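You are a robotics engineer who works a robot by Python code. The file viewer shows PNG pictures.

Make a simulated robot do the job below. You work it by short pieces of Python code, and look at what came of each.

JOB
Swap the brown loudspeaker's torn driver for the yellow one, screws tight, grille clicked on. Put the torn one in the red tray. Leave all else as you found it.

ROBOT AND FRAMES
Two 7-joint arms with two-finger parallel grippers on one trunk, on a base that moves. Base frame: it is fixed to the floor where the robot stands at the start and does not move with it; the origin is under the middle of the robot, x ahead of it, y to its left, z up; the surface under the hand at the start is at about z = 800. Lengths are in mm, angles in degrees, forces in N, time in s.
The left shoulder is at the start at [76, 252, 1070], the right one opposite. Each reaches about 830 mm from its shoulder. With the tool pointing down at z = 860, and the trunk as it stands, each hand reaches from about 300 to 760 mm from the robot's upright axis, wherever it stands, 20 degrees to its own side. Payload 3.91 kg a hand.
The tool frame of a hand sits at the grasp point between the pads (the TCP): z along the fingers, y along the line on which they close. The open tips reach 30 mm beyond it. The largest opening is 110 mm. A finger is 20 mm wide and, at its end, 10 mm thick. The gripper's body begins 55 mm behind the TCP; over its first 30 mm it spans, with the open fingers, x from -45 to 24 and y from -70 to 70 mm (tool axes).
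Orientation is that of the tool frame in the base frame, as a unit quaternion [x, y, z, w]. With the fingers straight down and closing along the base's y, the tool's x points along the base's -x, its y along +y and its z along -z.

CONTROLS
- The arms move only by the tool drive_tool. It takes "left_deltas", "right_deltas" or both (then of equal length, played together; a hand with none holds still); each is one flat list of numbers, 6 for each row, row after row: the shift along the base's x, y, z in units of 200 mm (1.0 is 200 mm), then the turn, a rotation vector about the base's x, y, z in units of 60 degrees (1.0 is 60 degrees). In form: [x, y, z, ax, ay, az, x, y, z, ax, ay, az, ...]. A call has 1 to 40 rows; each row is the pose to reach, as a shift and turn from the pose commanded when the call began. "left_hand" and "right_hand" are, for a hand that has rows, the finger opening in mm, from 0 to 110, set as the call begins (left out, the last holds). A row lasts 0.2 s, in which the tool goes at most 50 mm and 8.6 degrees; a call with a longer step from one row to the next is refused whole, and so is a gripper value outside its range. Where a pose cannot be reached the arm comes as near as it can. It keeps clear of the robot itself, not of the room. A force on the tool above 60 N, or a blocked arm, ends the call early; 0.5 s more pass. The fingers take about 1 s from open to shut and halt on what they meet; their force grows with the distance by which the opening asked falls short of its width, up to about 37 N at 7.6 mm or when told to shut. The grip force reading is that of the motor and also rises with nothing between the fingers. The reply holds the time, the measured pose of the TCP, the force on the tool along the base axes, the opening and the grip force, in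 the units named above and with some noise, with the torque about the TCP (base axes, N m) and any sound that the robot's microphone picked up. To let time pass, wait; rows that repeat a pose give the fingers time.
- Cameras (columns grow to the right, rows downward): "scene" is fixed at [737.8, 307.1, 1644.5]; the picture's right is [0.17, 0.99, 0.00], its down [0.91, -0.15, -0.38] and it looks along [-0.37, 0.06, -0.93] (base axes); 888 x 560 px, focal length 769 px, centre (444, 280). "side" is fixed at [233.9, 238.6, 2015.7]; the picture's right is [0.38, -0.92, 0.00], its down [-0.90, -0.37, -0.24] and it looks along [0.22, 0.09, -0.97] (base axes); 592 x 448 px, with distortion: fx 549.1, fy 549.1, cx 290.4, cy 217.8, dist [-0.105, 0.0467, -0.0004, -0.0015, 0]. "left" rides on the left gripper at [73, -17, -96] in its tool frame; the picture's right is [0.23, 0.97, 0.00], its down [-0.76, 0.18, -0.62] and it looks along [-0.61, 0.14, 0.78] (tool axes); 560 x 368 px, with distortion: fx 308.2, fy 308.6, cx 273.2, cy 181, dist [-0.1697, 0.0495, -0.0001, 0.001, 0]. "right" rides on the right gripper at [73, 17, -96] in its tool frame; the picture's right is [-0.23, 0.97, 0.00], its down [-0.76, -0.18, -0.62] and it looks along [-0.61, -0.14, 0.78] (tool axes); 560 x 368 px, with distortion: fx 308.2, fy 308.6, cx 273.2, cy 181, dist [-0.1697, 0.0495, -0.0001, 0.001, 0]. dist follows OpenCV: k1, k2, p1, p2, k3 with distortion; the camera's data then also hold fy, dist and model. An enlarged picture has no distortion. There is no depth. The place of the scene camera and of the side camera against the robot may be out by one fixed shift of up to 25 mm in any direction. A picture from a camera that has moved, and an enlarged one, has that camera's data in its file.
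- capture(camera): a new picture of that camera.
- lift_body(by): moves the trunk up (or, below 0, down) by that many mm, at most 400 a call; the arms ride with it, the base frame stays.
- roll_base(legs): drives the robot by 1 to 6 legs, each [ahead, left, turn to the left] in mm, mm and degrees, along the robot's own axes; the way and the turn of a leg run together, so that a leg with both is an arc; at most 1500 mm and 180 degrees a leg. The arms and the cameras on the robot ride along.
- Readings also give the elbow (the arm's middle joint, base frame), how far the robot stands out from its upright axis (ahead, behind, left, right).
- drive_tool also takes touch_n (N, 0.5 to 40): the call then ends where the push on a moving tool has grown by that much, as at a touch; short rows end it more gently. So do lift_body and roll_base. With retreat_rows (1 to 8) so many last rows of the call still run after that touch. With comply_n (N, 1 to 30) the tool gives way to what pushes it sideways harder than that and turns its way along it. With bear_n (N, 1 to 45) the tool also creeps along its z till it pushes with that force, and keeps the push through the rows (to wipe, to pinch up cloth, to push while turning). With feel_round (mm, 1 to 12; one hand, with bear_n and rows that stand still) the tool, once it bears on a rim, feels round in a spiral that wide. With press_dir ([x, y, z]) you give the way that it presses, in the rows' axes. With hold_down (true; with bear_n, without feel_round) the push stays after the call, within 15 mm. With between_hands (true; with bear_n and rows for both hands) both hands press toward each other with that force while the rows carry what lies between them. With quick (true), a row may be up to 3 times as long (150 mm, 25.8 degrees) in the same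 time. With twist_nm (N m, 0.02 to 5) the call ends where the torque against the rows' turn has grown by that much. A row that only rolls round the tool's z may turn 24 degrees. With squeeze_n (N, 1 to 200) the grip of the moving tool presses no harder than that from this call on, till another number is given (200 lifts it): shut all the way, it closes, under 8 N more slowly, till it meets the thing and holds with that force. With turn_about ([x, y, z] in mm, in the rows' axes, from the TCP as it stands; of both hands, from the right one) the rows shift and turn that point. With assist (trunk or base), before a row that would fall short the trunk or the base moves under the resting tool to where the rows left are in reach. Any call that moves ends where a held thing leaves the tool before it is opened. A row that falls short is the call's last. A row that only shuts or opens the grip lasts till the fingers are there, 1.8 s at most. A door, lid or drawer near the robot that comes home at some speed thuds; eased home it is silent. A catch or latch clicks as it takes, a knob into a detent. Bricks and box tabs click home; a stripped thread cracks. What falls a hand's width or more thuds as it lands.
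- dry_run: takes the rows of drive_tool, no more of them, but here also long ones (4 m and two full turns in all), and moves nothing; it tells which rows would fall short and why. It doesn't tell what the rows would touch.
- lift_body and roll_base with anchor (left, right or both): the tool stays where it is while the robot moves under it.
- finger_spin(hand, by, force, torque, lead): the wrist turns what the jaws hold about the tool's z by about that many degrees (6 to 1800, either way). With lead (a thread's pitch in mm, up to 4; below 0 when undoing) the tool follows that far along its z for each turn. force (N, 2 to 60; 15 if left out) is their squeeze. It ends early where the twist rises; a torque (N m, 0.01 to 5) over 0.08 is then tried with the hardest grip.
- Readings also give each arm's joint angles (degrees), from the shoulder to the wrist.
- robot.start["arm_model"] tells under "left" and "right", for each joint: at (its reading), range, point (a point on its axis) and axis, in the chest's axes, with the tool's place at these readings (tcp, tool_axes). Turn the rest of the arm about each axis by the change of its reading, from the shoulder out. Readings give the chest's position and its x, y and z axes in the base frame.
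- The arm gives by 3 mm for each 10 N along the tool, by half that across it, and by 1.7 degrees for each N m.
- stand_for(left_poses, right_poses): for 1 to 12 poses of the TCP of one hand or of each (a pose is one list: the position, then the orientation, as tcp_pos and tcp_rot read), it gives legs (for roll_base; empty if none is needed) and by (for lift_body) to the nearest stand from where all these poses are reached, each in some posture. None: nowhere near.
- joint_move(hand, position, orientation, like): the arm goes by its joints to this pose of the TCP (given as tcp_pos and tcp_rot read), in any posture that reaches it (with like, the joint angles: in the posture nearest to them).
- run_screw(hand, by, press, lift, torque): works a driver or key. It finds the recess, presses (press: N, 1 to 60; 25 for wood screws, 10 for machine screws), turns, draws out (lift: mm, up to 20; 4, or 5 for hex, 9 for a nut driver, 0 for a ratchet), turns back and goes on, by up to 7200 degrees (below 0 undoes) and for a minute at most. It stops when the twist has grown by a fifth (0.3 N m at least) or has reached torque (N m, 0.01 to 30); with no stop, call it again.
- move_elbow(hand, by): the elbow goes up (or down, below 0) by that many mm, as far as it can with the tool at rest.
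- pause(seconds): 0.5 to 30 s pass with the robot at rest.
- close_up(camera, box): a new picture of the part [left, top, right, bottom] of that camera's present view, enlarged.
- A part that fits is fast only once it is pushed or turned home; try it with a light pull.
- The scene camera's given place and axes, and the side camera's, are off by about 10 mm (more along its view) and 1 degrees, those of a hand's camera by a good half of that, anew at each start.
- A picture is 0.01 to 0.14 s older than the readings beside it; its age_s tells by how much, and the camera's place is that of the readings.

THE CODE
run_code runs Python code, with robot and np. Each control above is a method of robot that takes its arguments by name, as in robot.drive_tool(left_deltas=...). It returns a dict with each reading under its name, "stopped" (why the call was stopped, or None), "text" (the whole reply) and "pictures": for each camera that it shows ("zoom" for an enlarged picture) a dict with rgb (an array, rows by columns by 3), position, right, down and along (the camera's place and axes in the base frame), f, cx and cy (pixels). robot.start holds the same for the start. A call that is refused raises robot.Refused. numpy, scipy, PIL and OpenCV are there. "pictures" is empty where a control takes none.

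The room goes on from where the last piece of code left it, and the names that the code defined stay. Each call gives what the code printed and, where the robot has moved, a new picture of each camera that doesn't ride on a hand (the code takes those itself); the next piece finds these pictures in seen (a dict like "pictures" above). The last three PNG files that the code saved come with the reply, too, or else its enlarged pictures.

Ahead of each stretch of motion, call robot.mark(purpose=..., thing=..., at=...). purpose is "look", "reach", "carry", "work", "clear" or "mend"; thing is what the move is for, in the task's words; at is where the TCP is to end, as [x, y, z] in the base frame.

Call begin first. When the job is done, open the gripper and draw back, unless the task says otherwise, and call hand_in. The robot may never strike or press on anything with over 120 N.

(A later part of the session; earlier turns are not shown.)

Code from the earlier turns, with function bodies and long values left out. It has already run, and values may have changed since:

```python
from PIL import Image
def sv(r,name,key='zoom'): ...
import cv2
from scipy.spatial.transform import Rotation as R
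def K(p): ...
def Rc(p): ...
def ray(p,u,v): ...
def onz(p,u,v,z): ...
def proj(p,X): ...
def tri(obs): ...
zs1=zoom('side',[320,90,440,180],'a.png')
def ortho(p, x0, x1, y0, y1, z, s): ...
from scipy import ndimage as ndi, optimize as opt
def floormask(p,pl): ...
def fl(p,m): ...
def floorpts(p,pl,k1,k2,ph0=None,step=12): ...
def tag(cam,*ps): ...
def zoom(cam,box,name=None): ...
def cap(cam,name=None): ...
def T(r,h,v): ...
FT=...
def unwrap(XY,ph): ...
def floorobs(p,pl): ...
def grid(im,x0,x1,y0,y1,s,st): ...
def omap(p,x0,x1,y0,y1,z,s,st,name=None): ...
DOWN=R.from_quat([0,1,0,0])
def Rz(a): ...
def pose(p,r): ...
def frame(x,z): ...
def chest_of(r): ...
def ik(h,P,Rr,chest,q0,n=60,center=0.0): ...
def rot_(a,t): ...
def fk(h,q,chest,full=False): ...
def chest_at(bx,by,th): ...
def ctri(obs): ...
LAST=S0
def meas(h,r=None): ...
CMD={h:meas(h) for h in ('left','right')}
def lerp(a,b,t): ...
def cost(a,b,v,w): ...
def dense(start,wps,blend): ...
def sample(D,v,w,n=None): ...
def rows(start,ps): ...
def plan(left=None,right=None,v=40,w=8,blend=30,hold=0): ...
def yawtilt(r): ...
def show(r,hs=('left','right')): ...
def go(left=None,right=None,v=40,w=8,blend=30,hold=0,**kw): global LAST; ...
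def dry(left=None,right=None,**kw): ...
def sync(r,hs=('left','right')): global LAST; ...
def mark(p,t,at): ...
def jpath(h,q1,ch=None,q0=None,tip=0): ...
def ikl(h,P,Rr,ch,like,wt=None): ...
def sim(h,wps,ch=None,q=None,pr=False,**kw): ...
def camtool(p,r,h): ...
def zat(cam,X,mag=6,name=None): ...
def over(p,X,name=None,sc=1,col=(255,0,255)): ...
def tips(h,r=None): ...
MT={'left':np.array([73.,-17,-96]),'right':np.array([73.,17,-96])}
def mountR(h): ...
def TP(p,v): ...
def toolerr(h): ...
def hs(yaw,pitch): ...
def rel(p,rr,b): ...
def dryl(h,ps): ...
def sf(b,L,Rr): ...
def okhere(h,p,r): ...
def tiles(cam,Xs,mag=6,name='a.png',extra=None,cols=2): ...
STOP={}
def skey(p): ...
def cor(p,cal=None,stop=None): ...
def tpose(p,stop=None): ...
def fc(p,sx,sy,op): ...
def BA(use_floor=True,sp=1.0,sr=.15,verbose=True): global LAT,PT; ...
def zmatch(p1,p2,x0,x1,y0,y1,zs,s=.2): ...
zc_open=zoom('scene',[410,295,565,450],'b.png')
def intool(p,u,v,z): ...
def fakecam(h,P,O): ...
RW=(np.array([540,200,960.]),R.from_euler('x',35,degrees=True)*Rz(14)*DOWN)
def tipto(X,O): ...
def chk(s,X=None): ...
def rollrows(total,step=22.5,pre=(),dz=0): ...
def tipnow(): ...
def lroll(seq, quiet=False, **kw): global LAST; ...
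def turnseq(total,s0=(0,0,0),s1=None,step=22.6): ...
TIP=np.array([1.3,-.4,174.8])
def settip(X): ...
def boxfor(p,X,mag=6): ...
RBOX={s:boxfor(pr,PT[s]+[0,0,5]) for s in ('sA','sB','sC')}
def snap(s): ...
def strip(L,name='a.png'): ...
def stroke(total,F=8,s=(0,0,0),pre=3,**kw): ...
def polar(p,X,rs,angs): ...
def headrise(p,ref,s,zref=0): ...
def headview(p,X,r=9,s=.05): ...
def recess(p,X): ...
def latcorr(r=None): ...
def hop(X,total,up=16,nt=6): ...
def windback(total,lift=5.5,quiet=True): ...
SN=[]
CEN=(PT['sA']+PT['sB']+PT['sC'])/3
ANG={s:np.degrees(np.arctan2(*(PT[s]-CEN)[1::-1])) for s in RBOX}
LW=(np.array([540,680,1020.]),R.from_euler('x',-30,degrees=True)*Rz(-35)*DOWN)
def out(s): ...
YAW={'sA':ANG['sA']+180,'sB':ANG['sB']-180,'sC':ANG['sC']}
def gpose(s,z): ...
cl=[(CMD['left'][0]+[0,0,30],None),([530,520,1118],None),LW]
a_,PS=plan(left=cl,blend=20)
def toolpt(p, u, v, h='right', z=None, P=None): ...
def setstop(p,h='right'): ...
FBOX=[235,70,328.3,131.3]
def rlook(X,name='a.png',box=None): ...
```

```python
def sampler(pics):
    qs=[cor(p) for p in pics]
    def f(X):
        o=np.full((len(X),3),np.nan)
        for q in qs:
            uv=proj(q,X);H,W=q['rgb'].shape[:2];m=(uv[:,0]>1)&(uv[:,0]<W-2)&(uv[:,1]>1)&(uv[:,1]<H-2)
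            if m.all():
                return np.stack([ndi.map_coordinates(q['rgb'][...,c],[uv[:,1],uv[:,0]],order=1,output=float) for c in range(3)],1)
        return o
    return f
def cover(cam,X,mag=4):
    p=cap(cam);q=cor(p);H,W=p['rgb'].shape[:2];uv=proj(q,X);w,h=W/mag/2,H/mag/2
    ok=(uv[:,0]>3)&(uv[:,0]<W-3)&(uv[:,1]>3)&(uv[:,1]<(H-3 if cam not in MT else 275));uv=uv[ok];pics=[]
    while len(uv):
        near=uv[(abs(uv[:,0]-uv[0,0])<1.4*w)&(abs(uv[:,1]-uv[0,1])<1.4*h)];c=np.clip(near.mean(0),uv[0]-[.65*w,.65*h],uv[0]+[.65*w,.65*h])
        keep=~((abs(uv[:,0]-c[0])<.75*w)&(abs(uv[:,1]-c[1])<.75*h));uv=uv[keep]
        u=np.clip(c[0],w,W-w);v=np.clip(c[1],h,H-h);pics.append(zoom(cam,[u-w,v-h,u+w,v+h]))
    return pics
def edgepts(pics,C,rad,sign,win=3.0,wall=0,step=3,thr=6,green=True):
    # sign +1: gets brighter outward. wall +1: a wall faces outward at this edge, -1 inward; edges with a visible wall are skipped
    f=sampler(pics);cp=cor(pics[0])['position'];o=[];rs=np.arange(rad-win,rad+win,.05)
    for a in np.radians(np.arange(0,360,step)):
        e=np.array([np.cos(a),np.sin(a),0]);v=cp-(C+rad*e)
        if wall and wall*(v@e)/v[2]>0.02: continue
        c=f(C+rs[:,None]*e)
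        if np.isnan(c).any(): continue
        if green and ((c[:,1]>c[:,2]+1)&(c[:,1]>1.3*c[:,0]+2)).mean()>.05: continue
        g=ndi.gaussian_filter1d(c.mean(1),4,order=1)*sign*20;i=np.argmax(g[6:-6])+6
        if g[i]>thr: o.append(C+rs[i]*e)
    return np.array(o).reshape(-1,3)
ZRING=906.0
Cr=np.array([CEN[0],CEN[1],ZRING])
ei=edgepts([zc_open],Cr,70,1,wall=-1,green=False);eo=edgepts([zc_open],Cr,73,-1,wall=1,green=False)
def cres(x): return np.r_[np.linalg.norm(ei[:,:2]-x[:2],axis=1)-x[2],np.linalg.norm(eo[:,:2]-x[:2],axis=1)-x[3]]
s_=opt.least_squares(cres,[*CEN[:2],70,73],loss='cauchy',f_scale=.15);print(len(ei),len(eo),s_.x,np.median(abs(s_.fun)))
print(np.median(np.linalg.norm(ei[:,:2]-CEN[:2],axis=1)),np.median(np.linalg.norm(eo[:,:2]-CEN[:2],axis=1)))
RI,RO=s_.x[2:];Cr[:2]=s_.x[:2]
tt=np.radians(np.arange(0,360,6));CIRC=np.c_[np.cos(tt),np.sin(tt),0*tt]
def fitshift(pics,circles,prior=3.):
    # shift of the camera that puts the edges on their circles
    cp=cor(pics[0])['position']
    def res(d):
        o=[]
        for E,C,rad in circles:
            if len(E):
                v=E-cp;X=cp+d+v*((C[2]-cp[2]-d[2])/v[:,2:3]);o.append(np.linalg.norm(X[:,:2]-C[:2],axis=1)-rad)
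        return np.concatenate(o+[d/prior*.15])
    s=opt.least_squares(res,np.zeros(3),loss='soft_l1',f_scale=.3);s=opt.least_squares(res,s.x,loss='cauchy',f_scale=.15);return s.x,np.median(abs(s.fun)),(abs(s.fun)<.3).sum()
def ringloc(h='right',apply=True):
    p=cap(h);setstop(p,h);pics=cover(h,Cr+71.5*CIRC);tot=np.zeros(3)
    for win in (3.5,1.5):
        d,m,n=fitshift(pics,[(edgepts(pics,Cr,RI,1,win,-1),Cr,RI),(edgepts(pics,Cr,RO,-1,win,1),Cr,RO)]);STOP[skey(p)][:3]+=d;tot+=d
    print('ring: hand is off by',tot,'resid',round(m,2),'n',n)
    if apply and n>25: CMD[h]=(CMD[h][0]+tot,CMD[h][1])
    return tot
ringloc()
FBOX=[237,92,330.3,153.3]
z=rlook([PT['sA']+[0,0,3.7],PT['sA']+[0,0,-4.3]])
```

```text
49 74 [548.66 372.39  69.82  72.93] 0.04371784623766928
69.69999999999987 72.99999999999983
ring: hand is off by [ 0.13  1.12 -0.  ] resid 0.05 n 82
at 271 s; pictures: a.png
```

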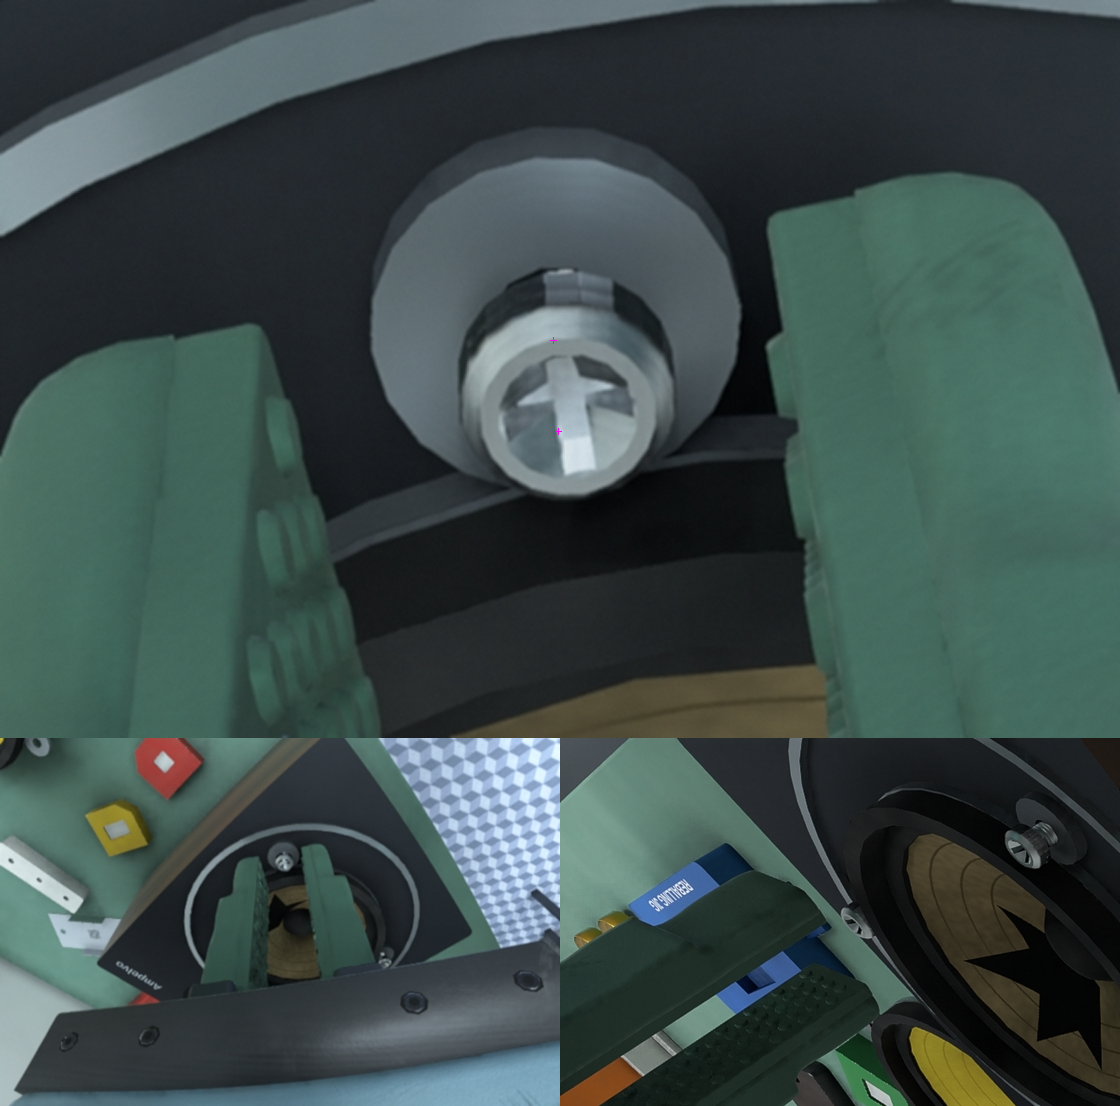

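```python
print(intool(z,262/2,323/2,30),intool(z,767/2,212/2,30))
H=toolpt(z,568/2,416/2,z=914.8);print(H,H-PT['sA'],toolpt(z,556/2,322/2,z=906.8)-PT['sA'])
G=H+3*out('sA');G[2]=939.2
r=go(right=[(G,None)],v=10)
ringloc()
FBOX=[237,102,330.3,163.3]
z=rlook([H,CMD['right'][0]+CMD['right'][1].apply([-3,0,24.4])])
```

```text
[ 9.57 -9.7  30.  ] [ 9.69  9.87 30.  ]
[523.29 321.34 914.8 ] [-0.7  -0.18  3.52] [-0.57 -0.48 -4.48]
t 271.8 stopped: None {"right joints allow a turn about the tool's z of": [340.0, -20.0]}
right [522.1, 316.8, 941.0] yaw 64.0 z(0.000 0.000 -1.000) F [0.1, -0.3, 0.7] T [-0.01, -0.02, 0.01] open 17.7 grip 0.2 q [130, 21, -88, 110, -81, 92, -150] el [515.0, 7.0, 1114.0]
ring: hand is off by [ 0.67 -1.31  0.19] resid 0.05 n 69
at 272 s; pictures: scene, side, a.png
```

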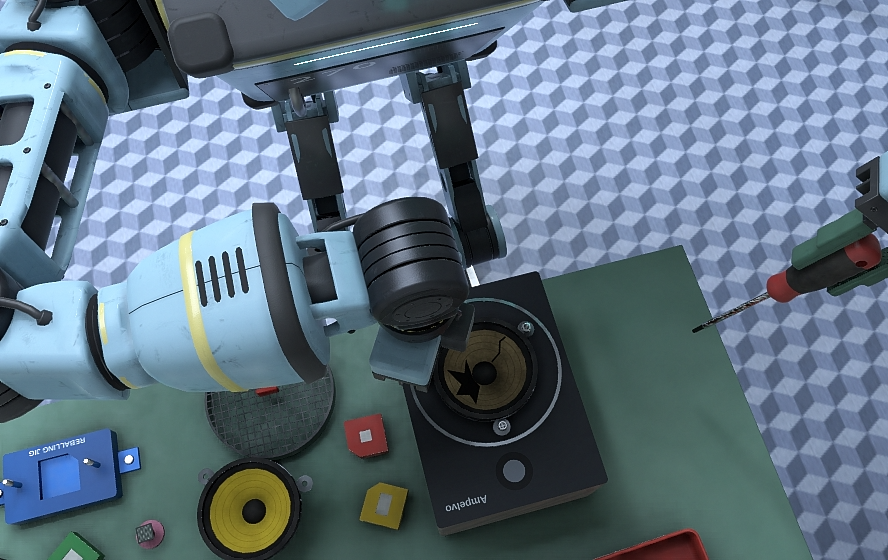

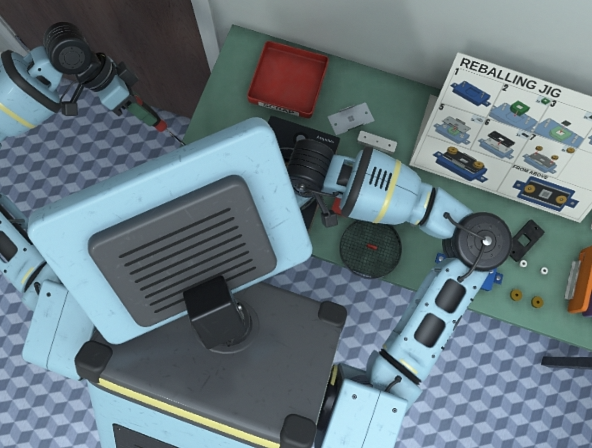

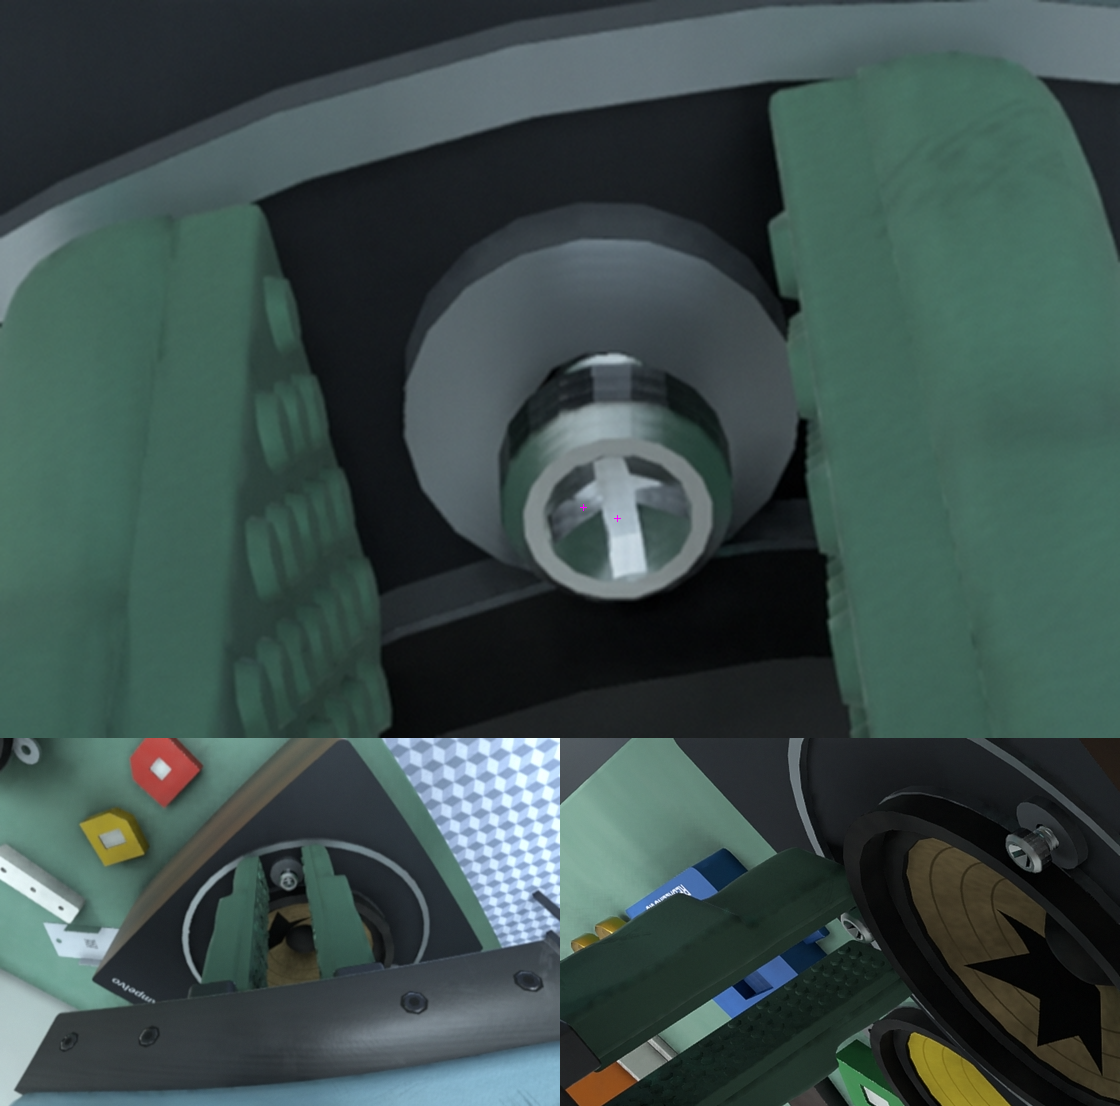

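```python
r=go(right=[(G,None)]);d=ringloc()
e=CMD['right'][1].inv().apply(H-CMD['right'][0]);print(e)
if abs(e[1])<.7:
    r=go(right=[(CMD['right'][0],None)],right_hand=0,squeeze_n=15);ringloc()
z=rlook([H,CMD['right'][0]+CMD['right'][1].apply([-3,0,24.4])])
```

```text
t 272.4 stopped: None {"right joints allow a turn about the tool's z of": [340.0, -20.0]}
right [522.3, 318.9, 941.1] yaw 64.0 z(0.000 0.000 -1.000) F [-0.2, 0.4, -0.1] T [-0.02, -0.01, -0.06] open 17.7 grip 0.1 q [130, 20, -88, 110, -81, 92, -150] el [518.0, 10.0, 1112.0]
ring: hand is off by [-0.01  0.52  0.09] resid 0.05 n 71
[-2.54 -0.23 24.49]
t 273.1 stopped: None {'left_mean force': [0.09, -0.11, -0.78], 'right_mean force': [0.07, -0.11, 0.13], "right joints allow a turn about the tool's z of": [340.0, -20.0]}
right [522.6, 318.8, 941.0] yaw 64.0 z(0.000 0.000 -1.000) F [0.5, -0.3, -0.5] T [-0.02, 0.02, -0.01] open 8.4 grip 14.5 q [130, 20, -88, 110, -81, 92, -150] el [518.0, 10.0, 1112.0]
ring: hand is off by [ 0.39  0.14 -0.16] resid 0.05 n 76
at 273 s; pictures: scene, side, a.png
```

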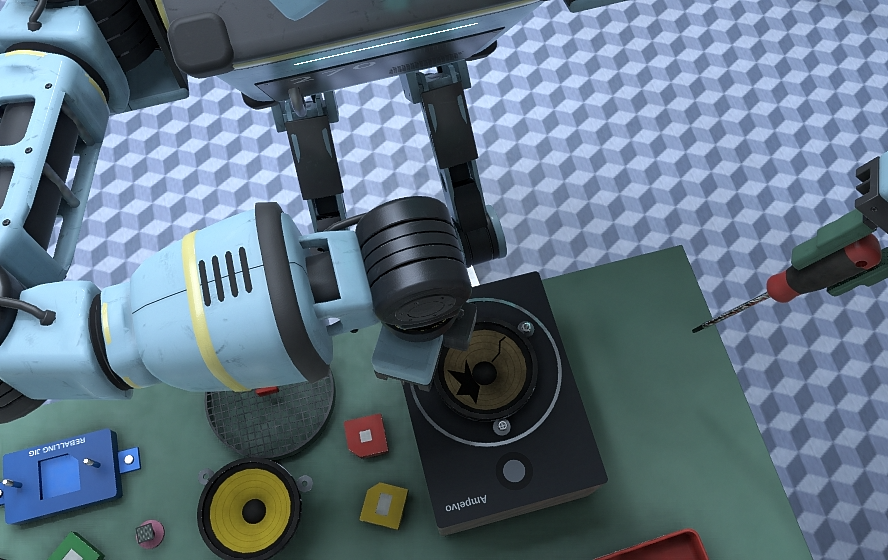

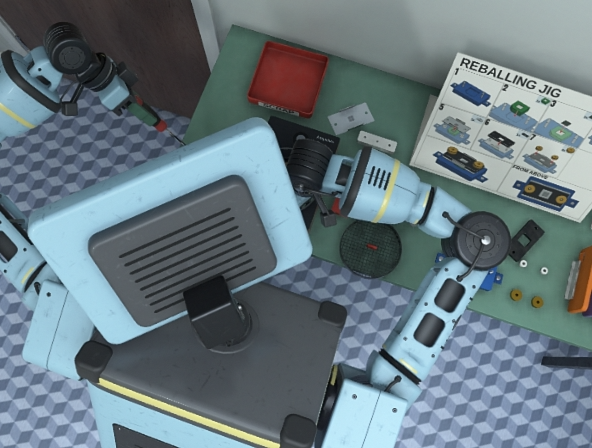

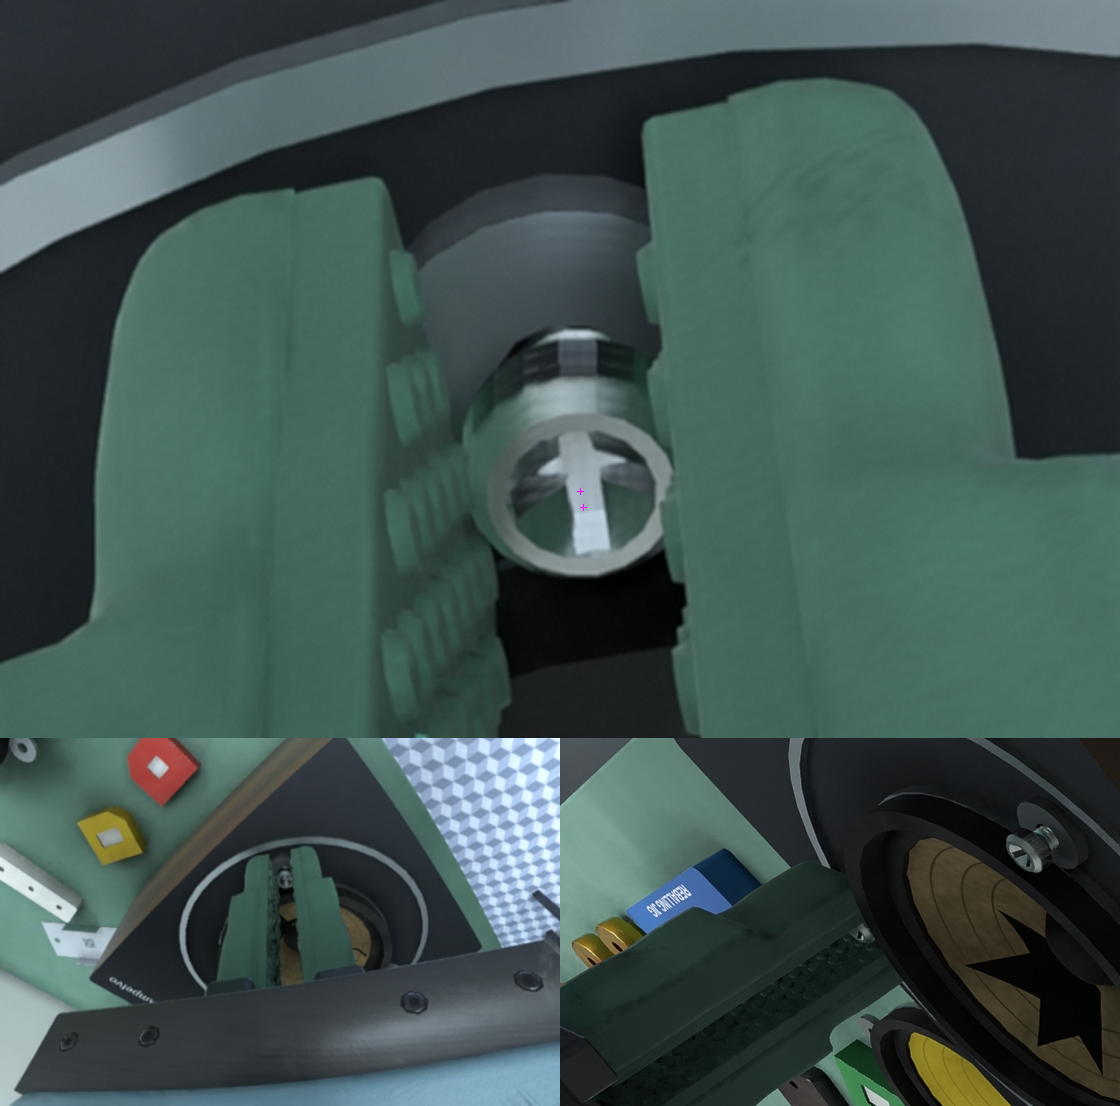

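```python
HT=intool(z,580/2,495/2,24.4);print(HT)
mark('carry','screw',[745,256,847])
r=go(right=[(CMD['right'][0]+[0,0,22],None)],v=8,touch_n=5)
ringloc()
z=rlook([H+[0,0,15]])
PT['hole2']=(PT['hole1']+PT['hole3'])/2
ZB=tiles('right',[PT['hole1'],PT['hole3'],PT['red'],PT['ear2']],mag=5,name='b.png',extra=[PT[k] for k in ('hole1','hole2','hole3','red','ear2')])
```

```text
[-2.46  0.03 24.4 ]
t 274.5 stopped: None {"right joints allow a turn about the tool's z of": [340.0, -20.0]}
right [521.8, 319.6, 962.0] yaw 64.0 z(0.000 0.000 -1.000) F [0.0, -0.1, 0.3] T [-0.02, 0.04, -0.02] open 8.3 grip 14.4 q [132, 20, -86, 110, -79, 94, -150] el [515.0, 14.0, 1127.0]
ring: hand is off by [-1.29  0.07 -0.14] resid 0.04 n 89
at 275 s; pictures: scene, side, a.png, b.png
```

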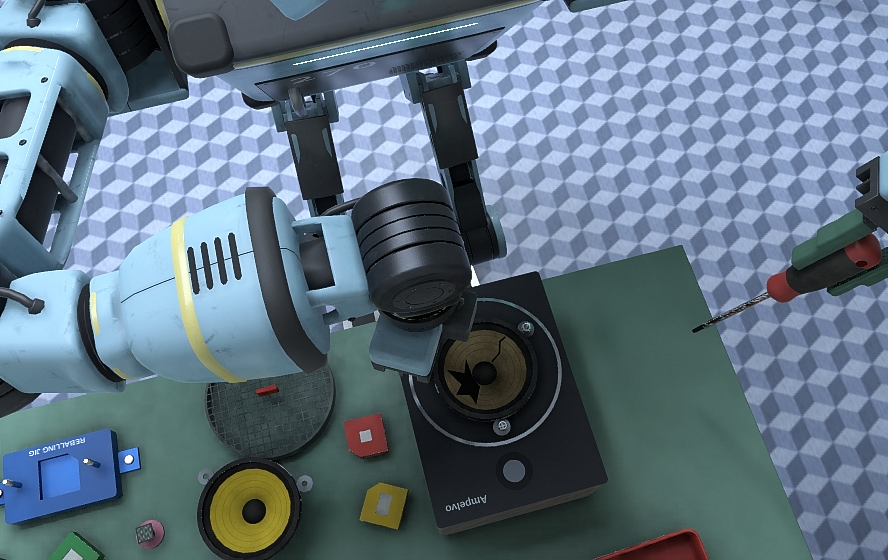

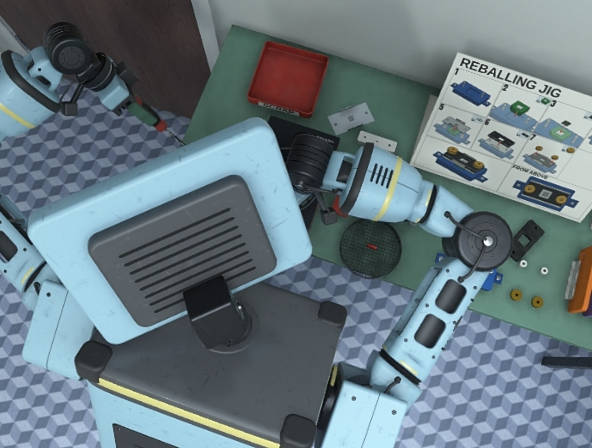

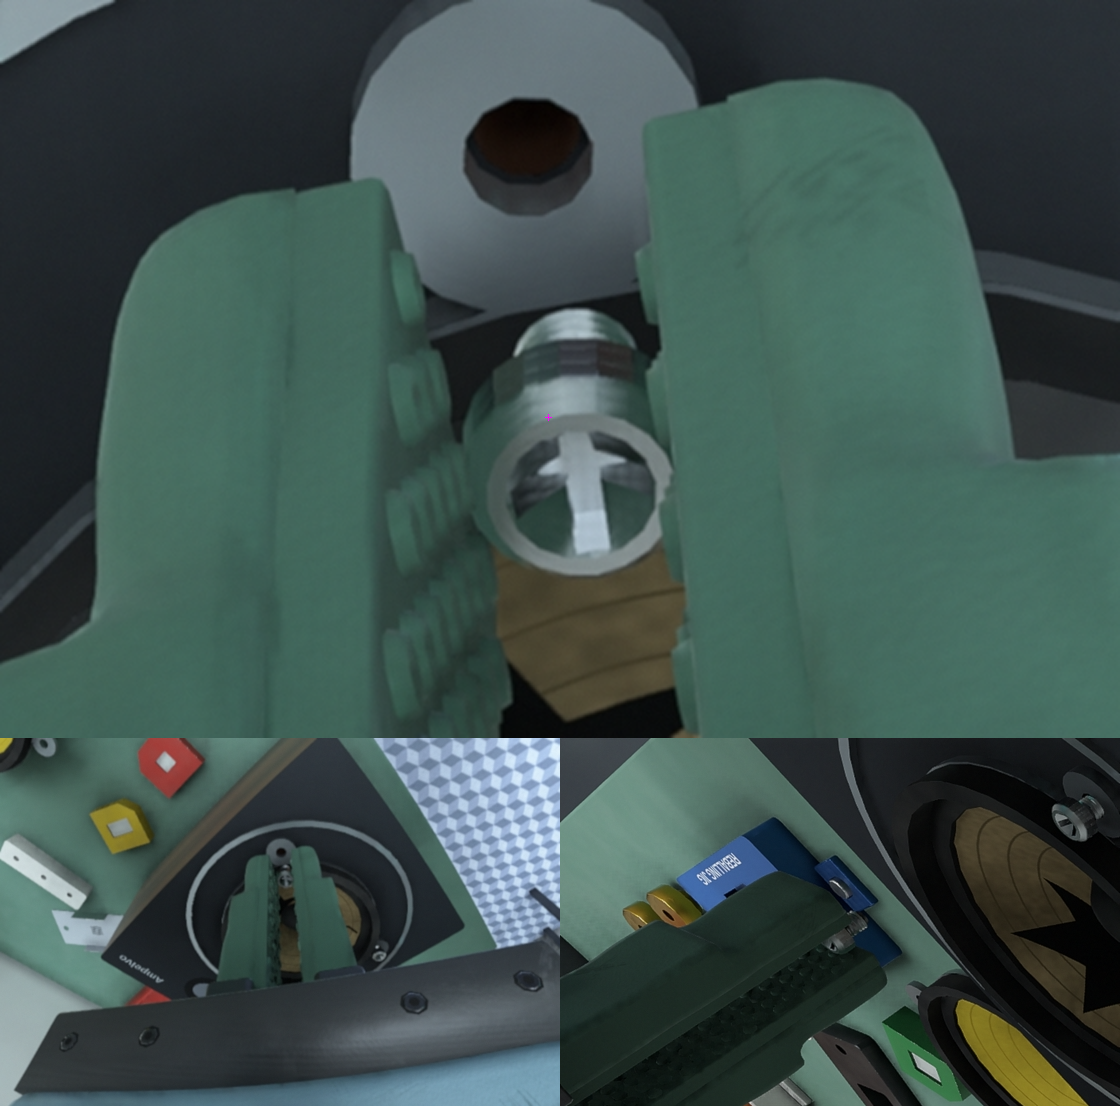

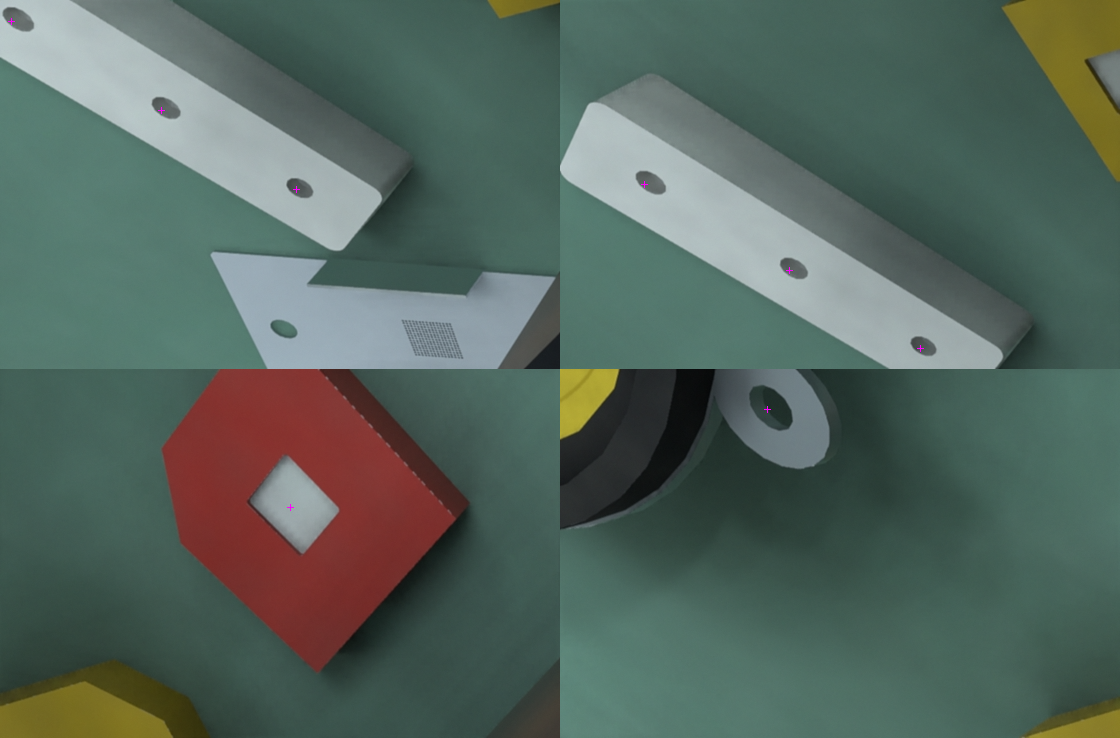

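```python
zA_hole=z
print('hole A',toolpt(z,528/2,157/2,z=906.9)-PT['sA'])
FT['hole1'].append((ZB[0],300,188));FT['hole3'].append((ZB[1],651-560,182.5));FT['hole2']=[(zs1,279.5,257.5),(ZB[0],166,108)];FT['red'].append((ZB[2],293,505-369));FT['ear2'].append((ZB[3],771-560,408-369))
BA()
RB=Rz(3)*DOWN
def screwto(X,O,dz): return (np.array(X)+[0,0,dz]-O.apply([HT[0],HT[1],HT[2]+11.5]),O)
tg=screwto(PT['hole3'],RB,9)
c=[([690,225,950],lerp(CMD['right'],tg,.8)[1]),(tg[0]+[0,0,25],RB),tg]
dry(right=c)
r=go(right=c,blend=40)
toolerr('right')
HOLES=lambda:[PT['hole%d'%i] for i in (1,2,3)]
z=rlook(HOLES()[::-1]);zw=zoom('right',[200,40,450,204]);over(zw,HOLES(),'b.png',2);
```

```text
hole A [-0.33 -0.24 -4.38]
scene [ 0.67  5.98 23.94  0.36  0.36 -1.38] [0.64 0.57 1.08 0.03 0.04 0.09]
side [ 4.59  8.25  4.19  0.01 -0.19  0.66] [0.93 0.83 1.33 0.03 0.04 0.1 ]
left [ 1.42 -1.5   0.18  0.14 -0.12 -0.75] [0.38 0.4  0.39 0.15 0.13 0.12]
right [-4.88  1.89  2.54  0.42  0.05 -0.03] [0.34 0.34 0.39 0.11 0.11 0.1 ]
right [ 516.6  400.3 1144. ] [-0.83  0.55 -0.54  0.12  0.01  0.05]
right [ 558.1  445.9 1068.9] [ 1.44  0.4   0.46 -0.   -0.07 -0.02]
right [ 465.8  144.2 1038.7] [-0.09  0.21 -0.4  -0.05 -0.01 -0.07]
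right [ 424.2   47.9 1142.6] [-0.7   0.06  0.33 -0.04  0.06  0.09]
right [ 473.1  260.6 1058.5] [ 0.86  0.45 -0.24  0.01 -0.06 -0.04]
left [ 259.4  481.  1141.7] [ 0.27 -1.39  1.09  0.02  0.   -0.02]
left [360.5 549.3 782.7] [-0.74 -0.48 -0.34  0.03 -0.03 -0.06]
{'prscene': 0.79, 'kn16': 1.06, 'kn19': 0.7, 'sdtip': 0.74}
{'tab': [548.5, 372.3, 935.1], 'sA': [523.8, 321.4, 911.3], 'sB': [516.7, 419.5, 911.2], 'sC': [605.5, 376.4, 911.0], 'red': [571.1, 243.4, 813.1], 'ear1': [587.1, 84.3, 844.1], 'ear2': [612.3, 179.7, 844.5], 'hole3': [748.1, 195.7, 816.3], 'sdtip': [648.7, 581.9, 805.1], 'sdhole': [458.8, 572.9, 829.6], 'tweet': [646.7, 379.1, 904.0], 'hole1': [745.1, 255.5, 815.2], 'hole2': [746.4, 225.6, 816.0]}
rows 11 every row is in reach
t 277.1 stopped: None {"right joints allow a turn about the tool's z of": [310.0, -30.0]}
right [744.5, 194.6, 861.8] yaw 3.0 z(-0.000 0.002 -1.000) F [0.2, 0.2, 0.8] T [-0.02, 0.02, 0.0] open 8.3 grip 14.1 q [122, 24, -94, 67, -88, 87, -136] el [514.0, -11.0, 1067.0]
right camera-derived TCP [743.92 194.31 859.73] minus reading [-0.58 -0.29 -2.07] [-0.14 -0.02  0.03] minus cmd [-1.68 -1.23 -1.42] [-0.02 -0.02  0.  ]
at 277 s; pictures: scene, side, a.png, b.png
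```

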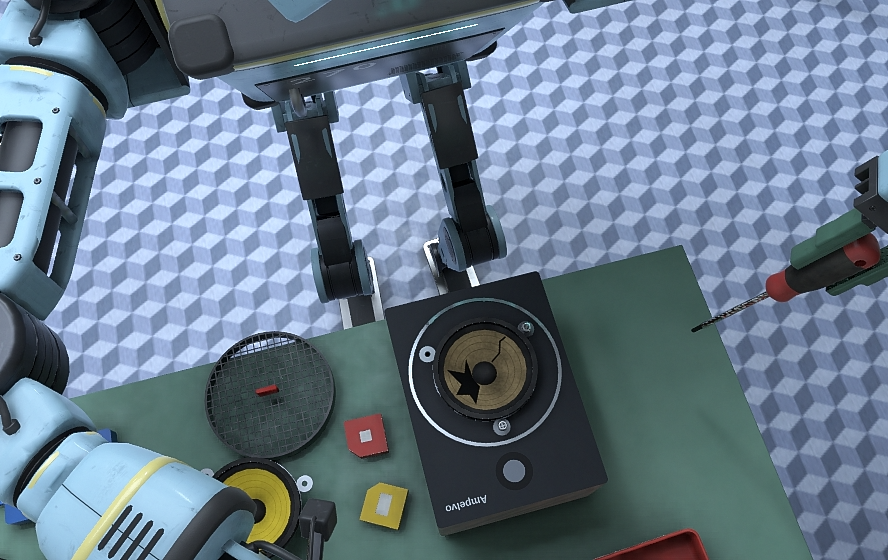

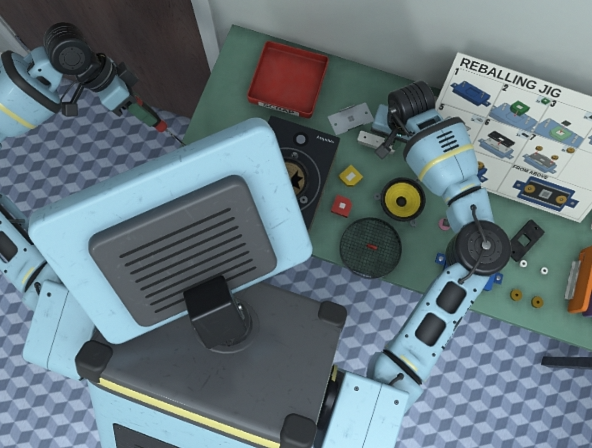

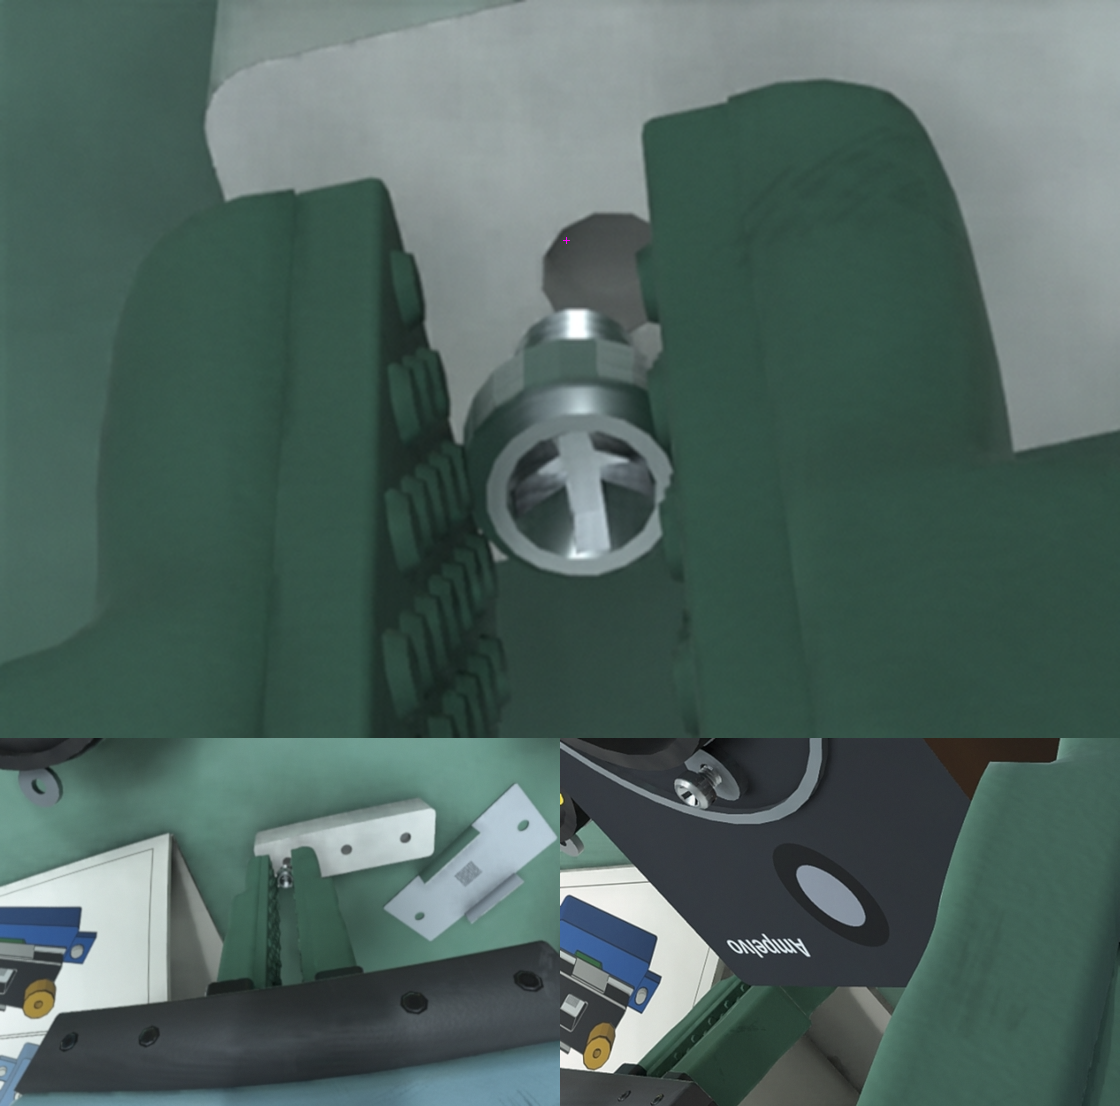

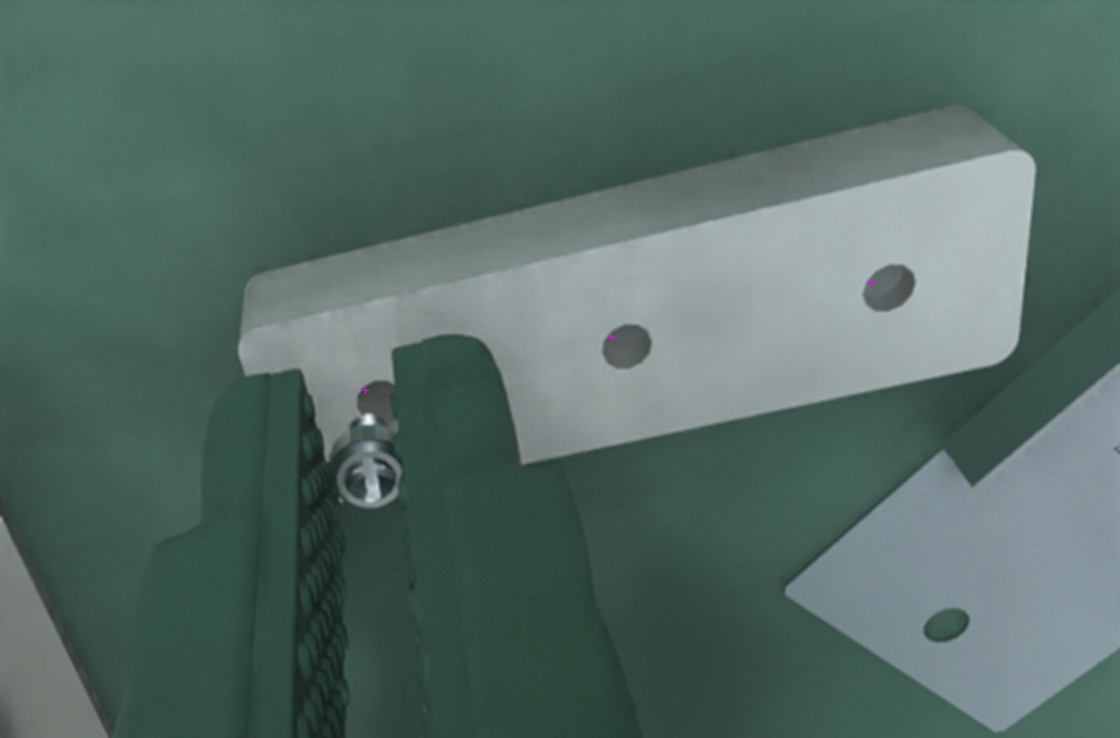

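```python
def blobs(pics,C,zr=9,s=.1):
    # darkest round patch near C, in the plane of C
    q=[p for p in pics if all(0<u<p['rgb'].shape[1] and 0<v<p['rgb'].shape[0] for u,v in proj(cor(p),C+6*CIRC[::15]))]
    if not q: return None
    im=ortho(cor(q[0]),C[0]-zr,C[0]+zr,C[1]-zr,C[1]+zr,C[2],s)[...,0].astype('f4')
    t=np.ones((81,81),'f4');cv2.circle(t,(40,40),29,0,-1);m=cv2.matchTemplate(im,t,cv2.TM_CCOEFF_NORMED);i,j=np.unravel_index(m.argmax(),m.shape)
    return np.array([C[0]+zr-(i+40)*s,C[1]+zr-(j+40)*s,C[2]]),m.max()
BLK=np.array([746.5,225.6,816.]);BYAW=2.9;HR=2.9
def holes(): return [BLK+Rz(BYAW).apply([0,d,0]) for d in (30,0,-30)]
def blockloc(use=(0,1,2),apply=True,fityaw=False,prior=np.array([3,3,3.])):
    global BYAW,HR
    p=cap('right');setstop(p);Hs=[holes()[i] for i in use];pics=[zat('right',X) for X in Hs];tot=np.zeros(3)
    bs=[(blobs([pc],X),X) for pc,X in zip(pics,Hs)];b,X=max([x for x in bs if x[0]],key=lambda x:x[0][1]);tot+=X-b[0];STOP[skey(p)][:3]+=tot
    for it in range(2):
        Es=[edgepts([pc],X,HR,1,1.0,0,8,green=True) for pc,X in zip(pics,Hs)]
        if fityaw:
            fs=[opt.least_squares(lambda x:np.linalg.norm(E[:,:2]-x[:2],axis=1)-x[2],[*X[:2],HR],loss='cauchy',f_scale=.1).x for E,X in zip(Es,Hs)];print(np.array(fs))
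            HR=np.mean([f[2] for f in fs[:2]]);d=fs[0]-fs[-1];BYAW=np.degrees(np.arctan2(-d[0],d[1]));Hs=[holes()[i] for i in use]
        d,m,n=fitshift(pics,[(E,X,HR) for E,X in zip(Es,Hs)],prior);STOP[skey(p)][:3]+=d;tot+=d
    print('block: hand is off by',tot,'resid',round(m,2),'n',n,[len(E) for E in Es])
    if apply and n>12: CMD['right']=(CMD['right'][0]+tot,CMD['right'][1])
    return tot
blockloc(fityaw=True);print(BYAW,HR,CMD['right'][0])
def axis_over(z,name='a.png',more=()):
    P,O=CMD['right'];X=[P+O.apply([HT[0],HT[1],HT[2]+11.5]+2.5*c) for c in CIRC[::5]]+[P+O.apply(HT)]+list(more)
    return over(z,X,name,2)
z=zoom('right',FBOX);axis_over(z,more=holes()[2]+HR*CIRC[::5]);
```

```text
[[744.47 255.71   2.92]
 [746.53 225.61   2.93]
 [748.61 195.49   2.94]]
[[744.45 255.53   2.9 ]
 [746.49 225.61   2.91]
 [748.58 195.66   2.94]]
block: hand is off by [-1.08 -1.66 -0.86] resid 0.03 n 117 [45, 45, 30]
3.953427098426496 2.904668462562821 [744.52 193.88 860.29]
at 277 s; pictures: a.png
```

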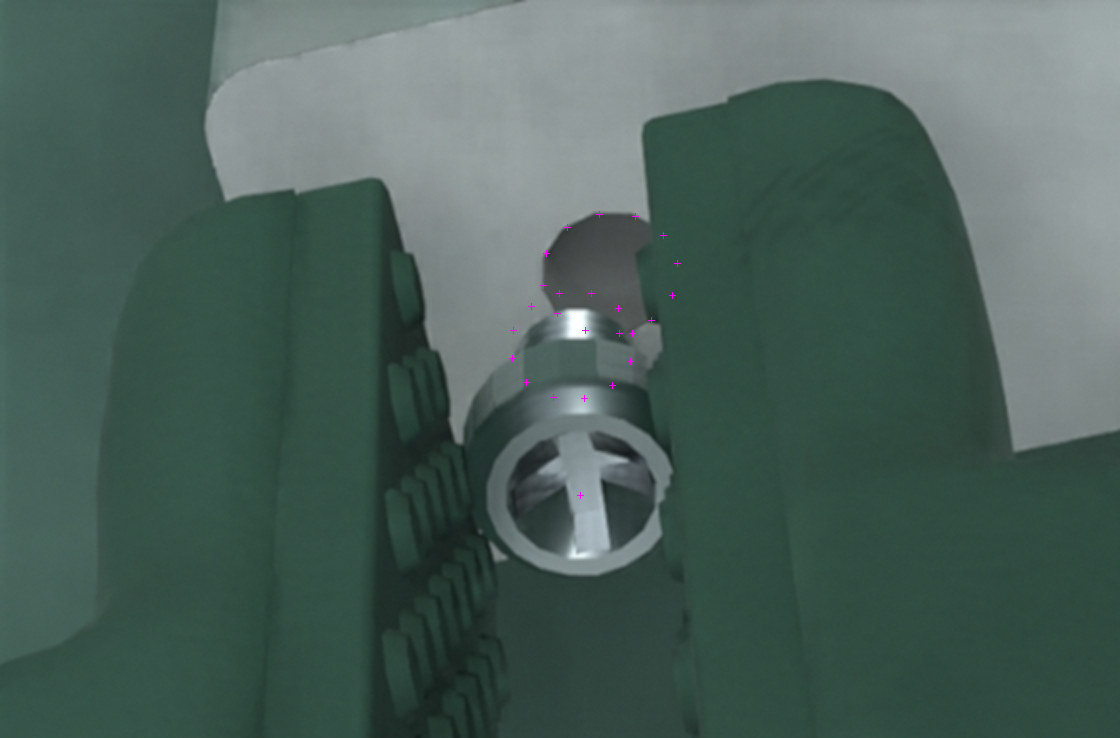

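```python
ST=np.array([-2.6,.1,35.7])
def screwto(X,O,dz): return (np.array(X)+[0,0,dz]-O.apply(ST),O)
def stip(): return CMD['right'][0]+CMD['right'][1].apply(ST)
def gz(tg,**kw):
    O=CMD['right'][1] if tg[1] is None else tg[1]
    r=go(right=[tg],**kw);CMD['right']=(CMD['right'][0],O);return r
X=holes()[2]
r=gz(screwto(X,RB,1.2),v=10);blockloc(use=(0,1));print('tip-hole',stip()-X)
if np.linalg.norm((stip()-X)[:2])>.7:
    r=gz(screwto(X,RB,.8));blockloc(use=(0,1));print('tip-hole',stip()-X)
r=gz(screwto(X,RB,-5.2),v=3,touch_n=3);blockloc(use=(0,1));print('tip-hole',stip()-X)
z=zoom('right',FBOX);axis_over(z,more=X+HR*CIRC[::5]);
```

```text
t 278.0 stopped: None {"right joints allow a turn about the tool's z of": [310.0, -30.0]}
right [746.1, 196.9, 853.7] yaw 3.0 z(-0.000 0.002 -1.000) F [0.3, 0.2, 0.2] T [-0.02, 0.0, 0.04] open 8.3 grip 13.8 q [122, 24, -94, 66, -89, 86, -136] el [514.0, -8.0, 1064.0]
block: hand is off by [0.82 0.64 0.77] resid 0.0 n 93 [45, 45]
tip-hole [0.82 0.64 1.97]
t 278.5 stopped: None {"right joints allow a turn about the tool's z of": [310.0, -30.0]}
right [747.2, 197.7, 854.0] yaw 3.0 z(0.000 0.000 -1.000) F [0.7, -1.1, 0.1] T [-0.01, 0.01, -0.01] open 8.3 grip 13.9 q [122, 24, -94, 67, -89, 86, -136] el [514.0, -8.0, 1064.0]
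block: hand is off by [-0.19  1.01  1.27] resid 0.0 n 93 [45, 45]
tip-hole [-0.19  1.01  2.07]
t 280.3 stopped: stopped in row 5 (right hand): the force on the tool changed by as much as was asked; the commanded pose now lies on the row's line, as far along as the tool got {"right joints allow a turn about the tool's z of": [310.0, -30.0], 'stopped in row 5 (right hand)': "the force on the tool changed by as much as was asked; the commanded pose now lies on the row's line, as far along as the tool got"}
right [746.1, 194.6, 847.7] yaw 3.0 z(0.000 0.000 -1.000) F [0.2, -0.7, 0.2] T [0.01, -0.03, -0.02] open 8.3 grip 14.0 q [121, 24, -94, 67, -89, 86, -136] el [517.0, -9.0, 1062.0]
block: hand is off by [-0.36 -0.02 -0.44] resid 0.01 n 93 [45, 45]
tip-hole [-0.24 -0.86 -4.44]
at 280 s; pictures: scene, side, a.png
```

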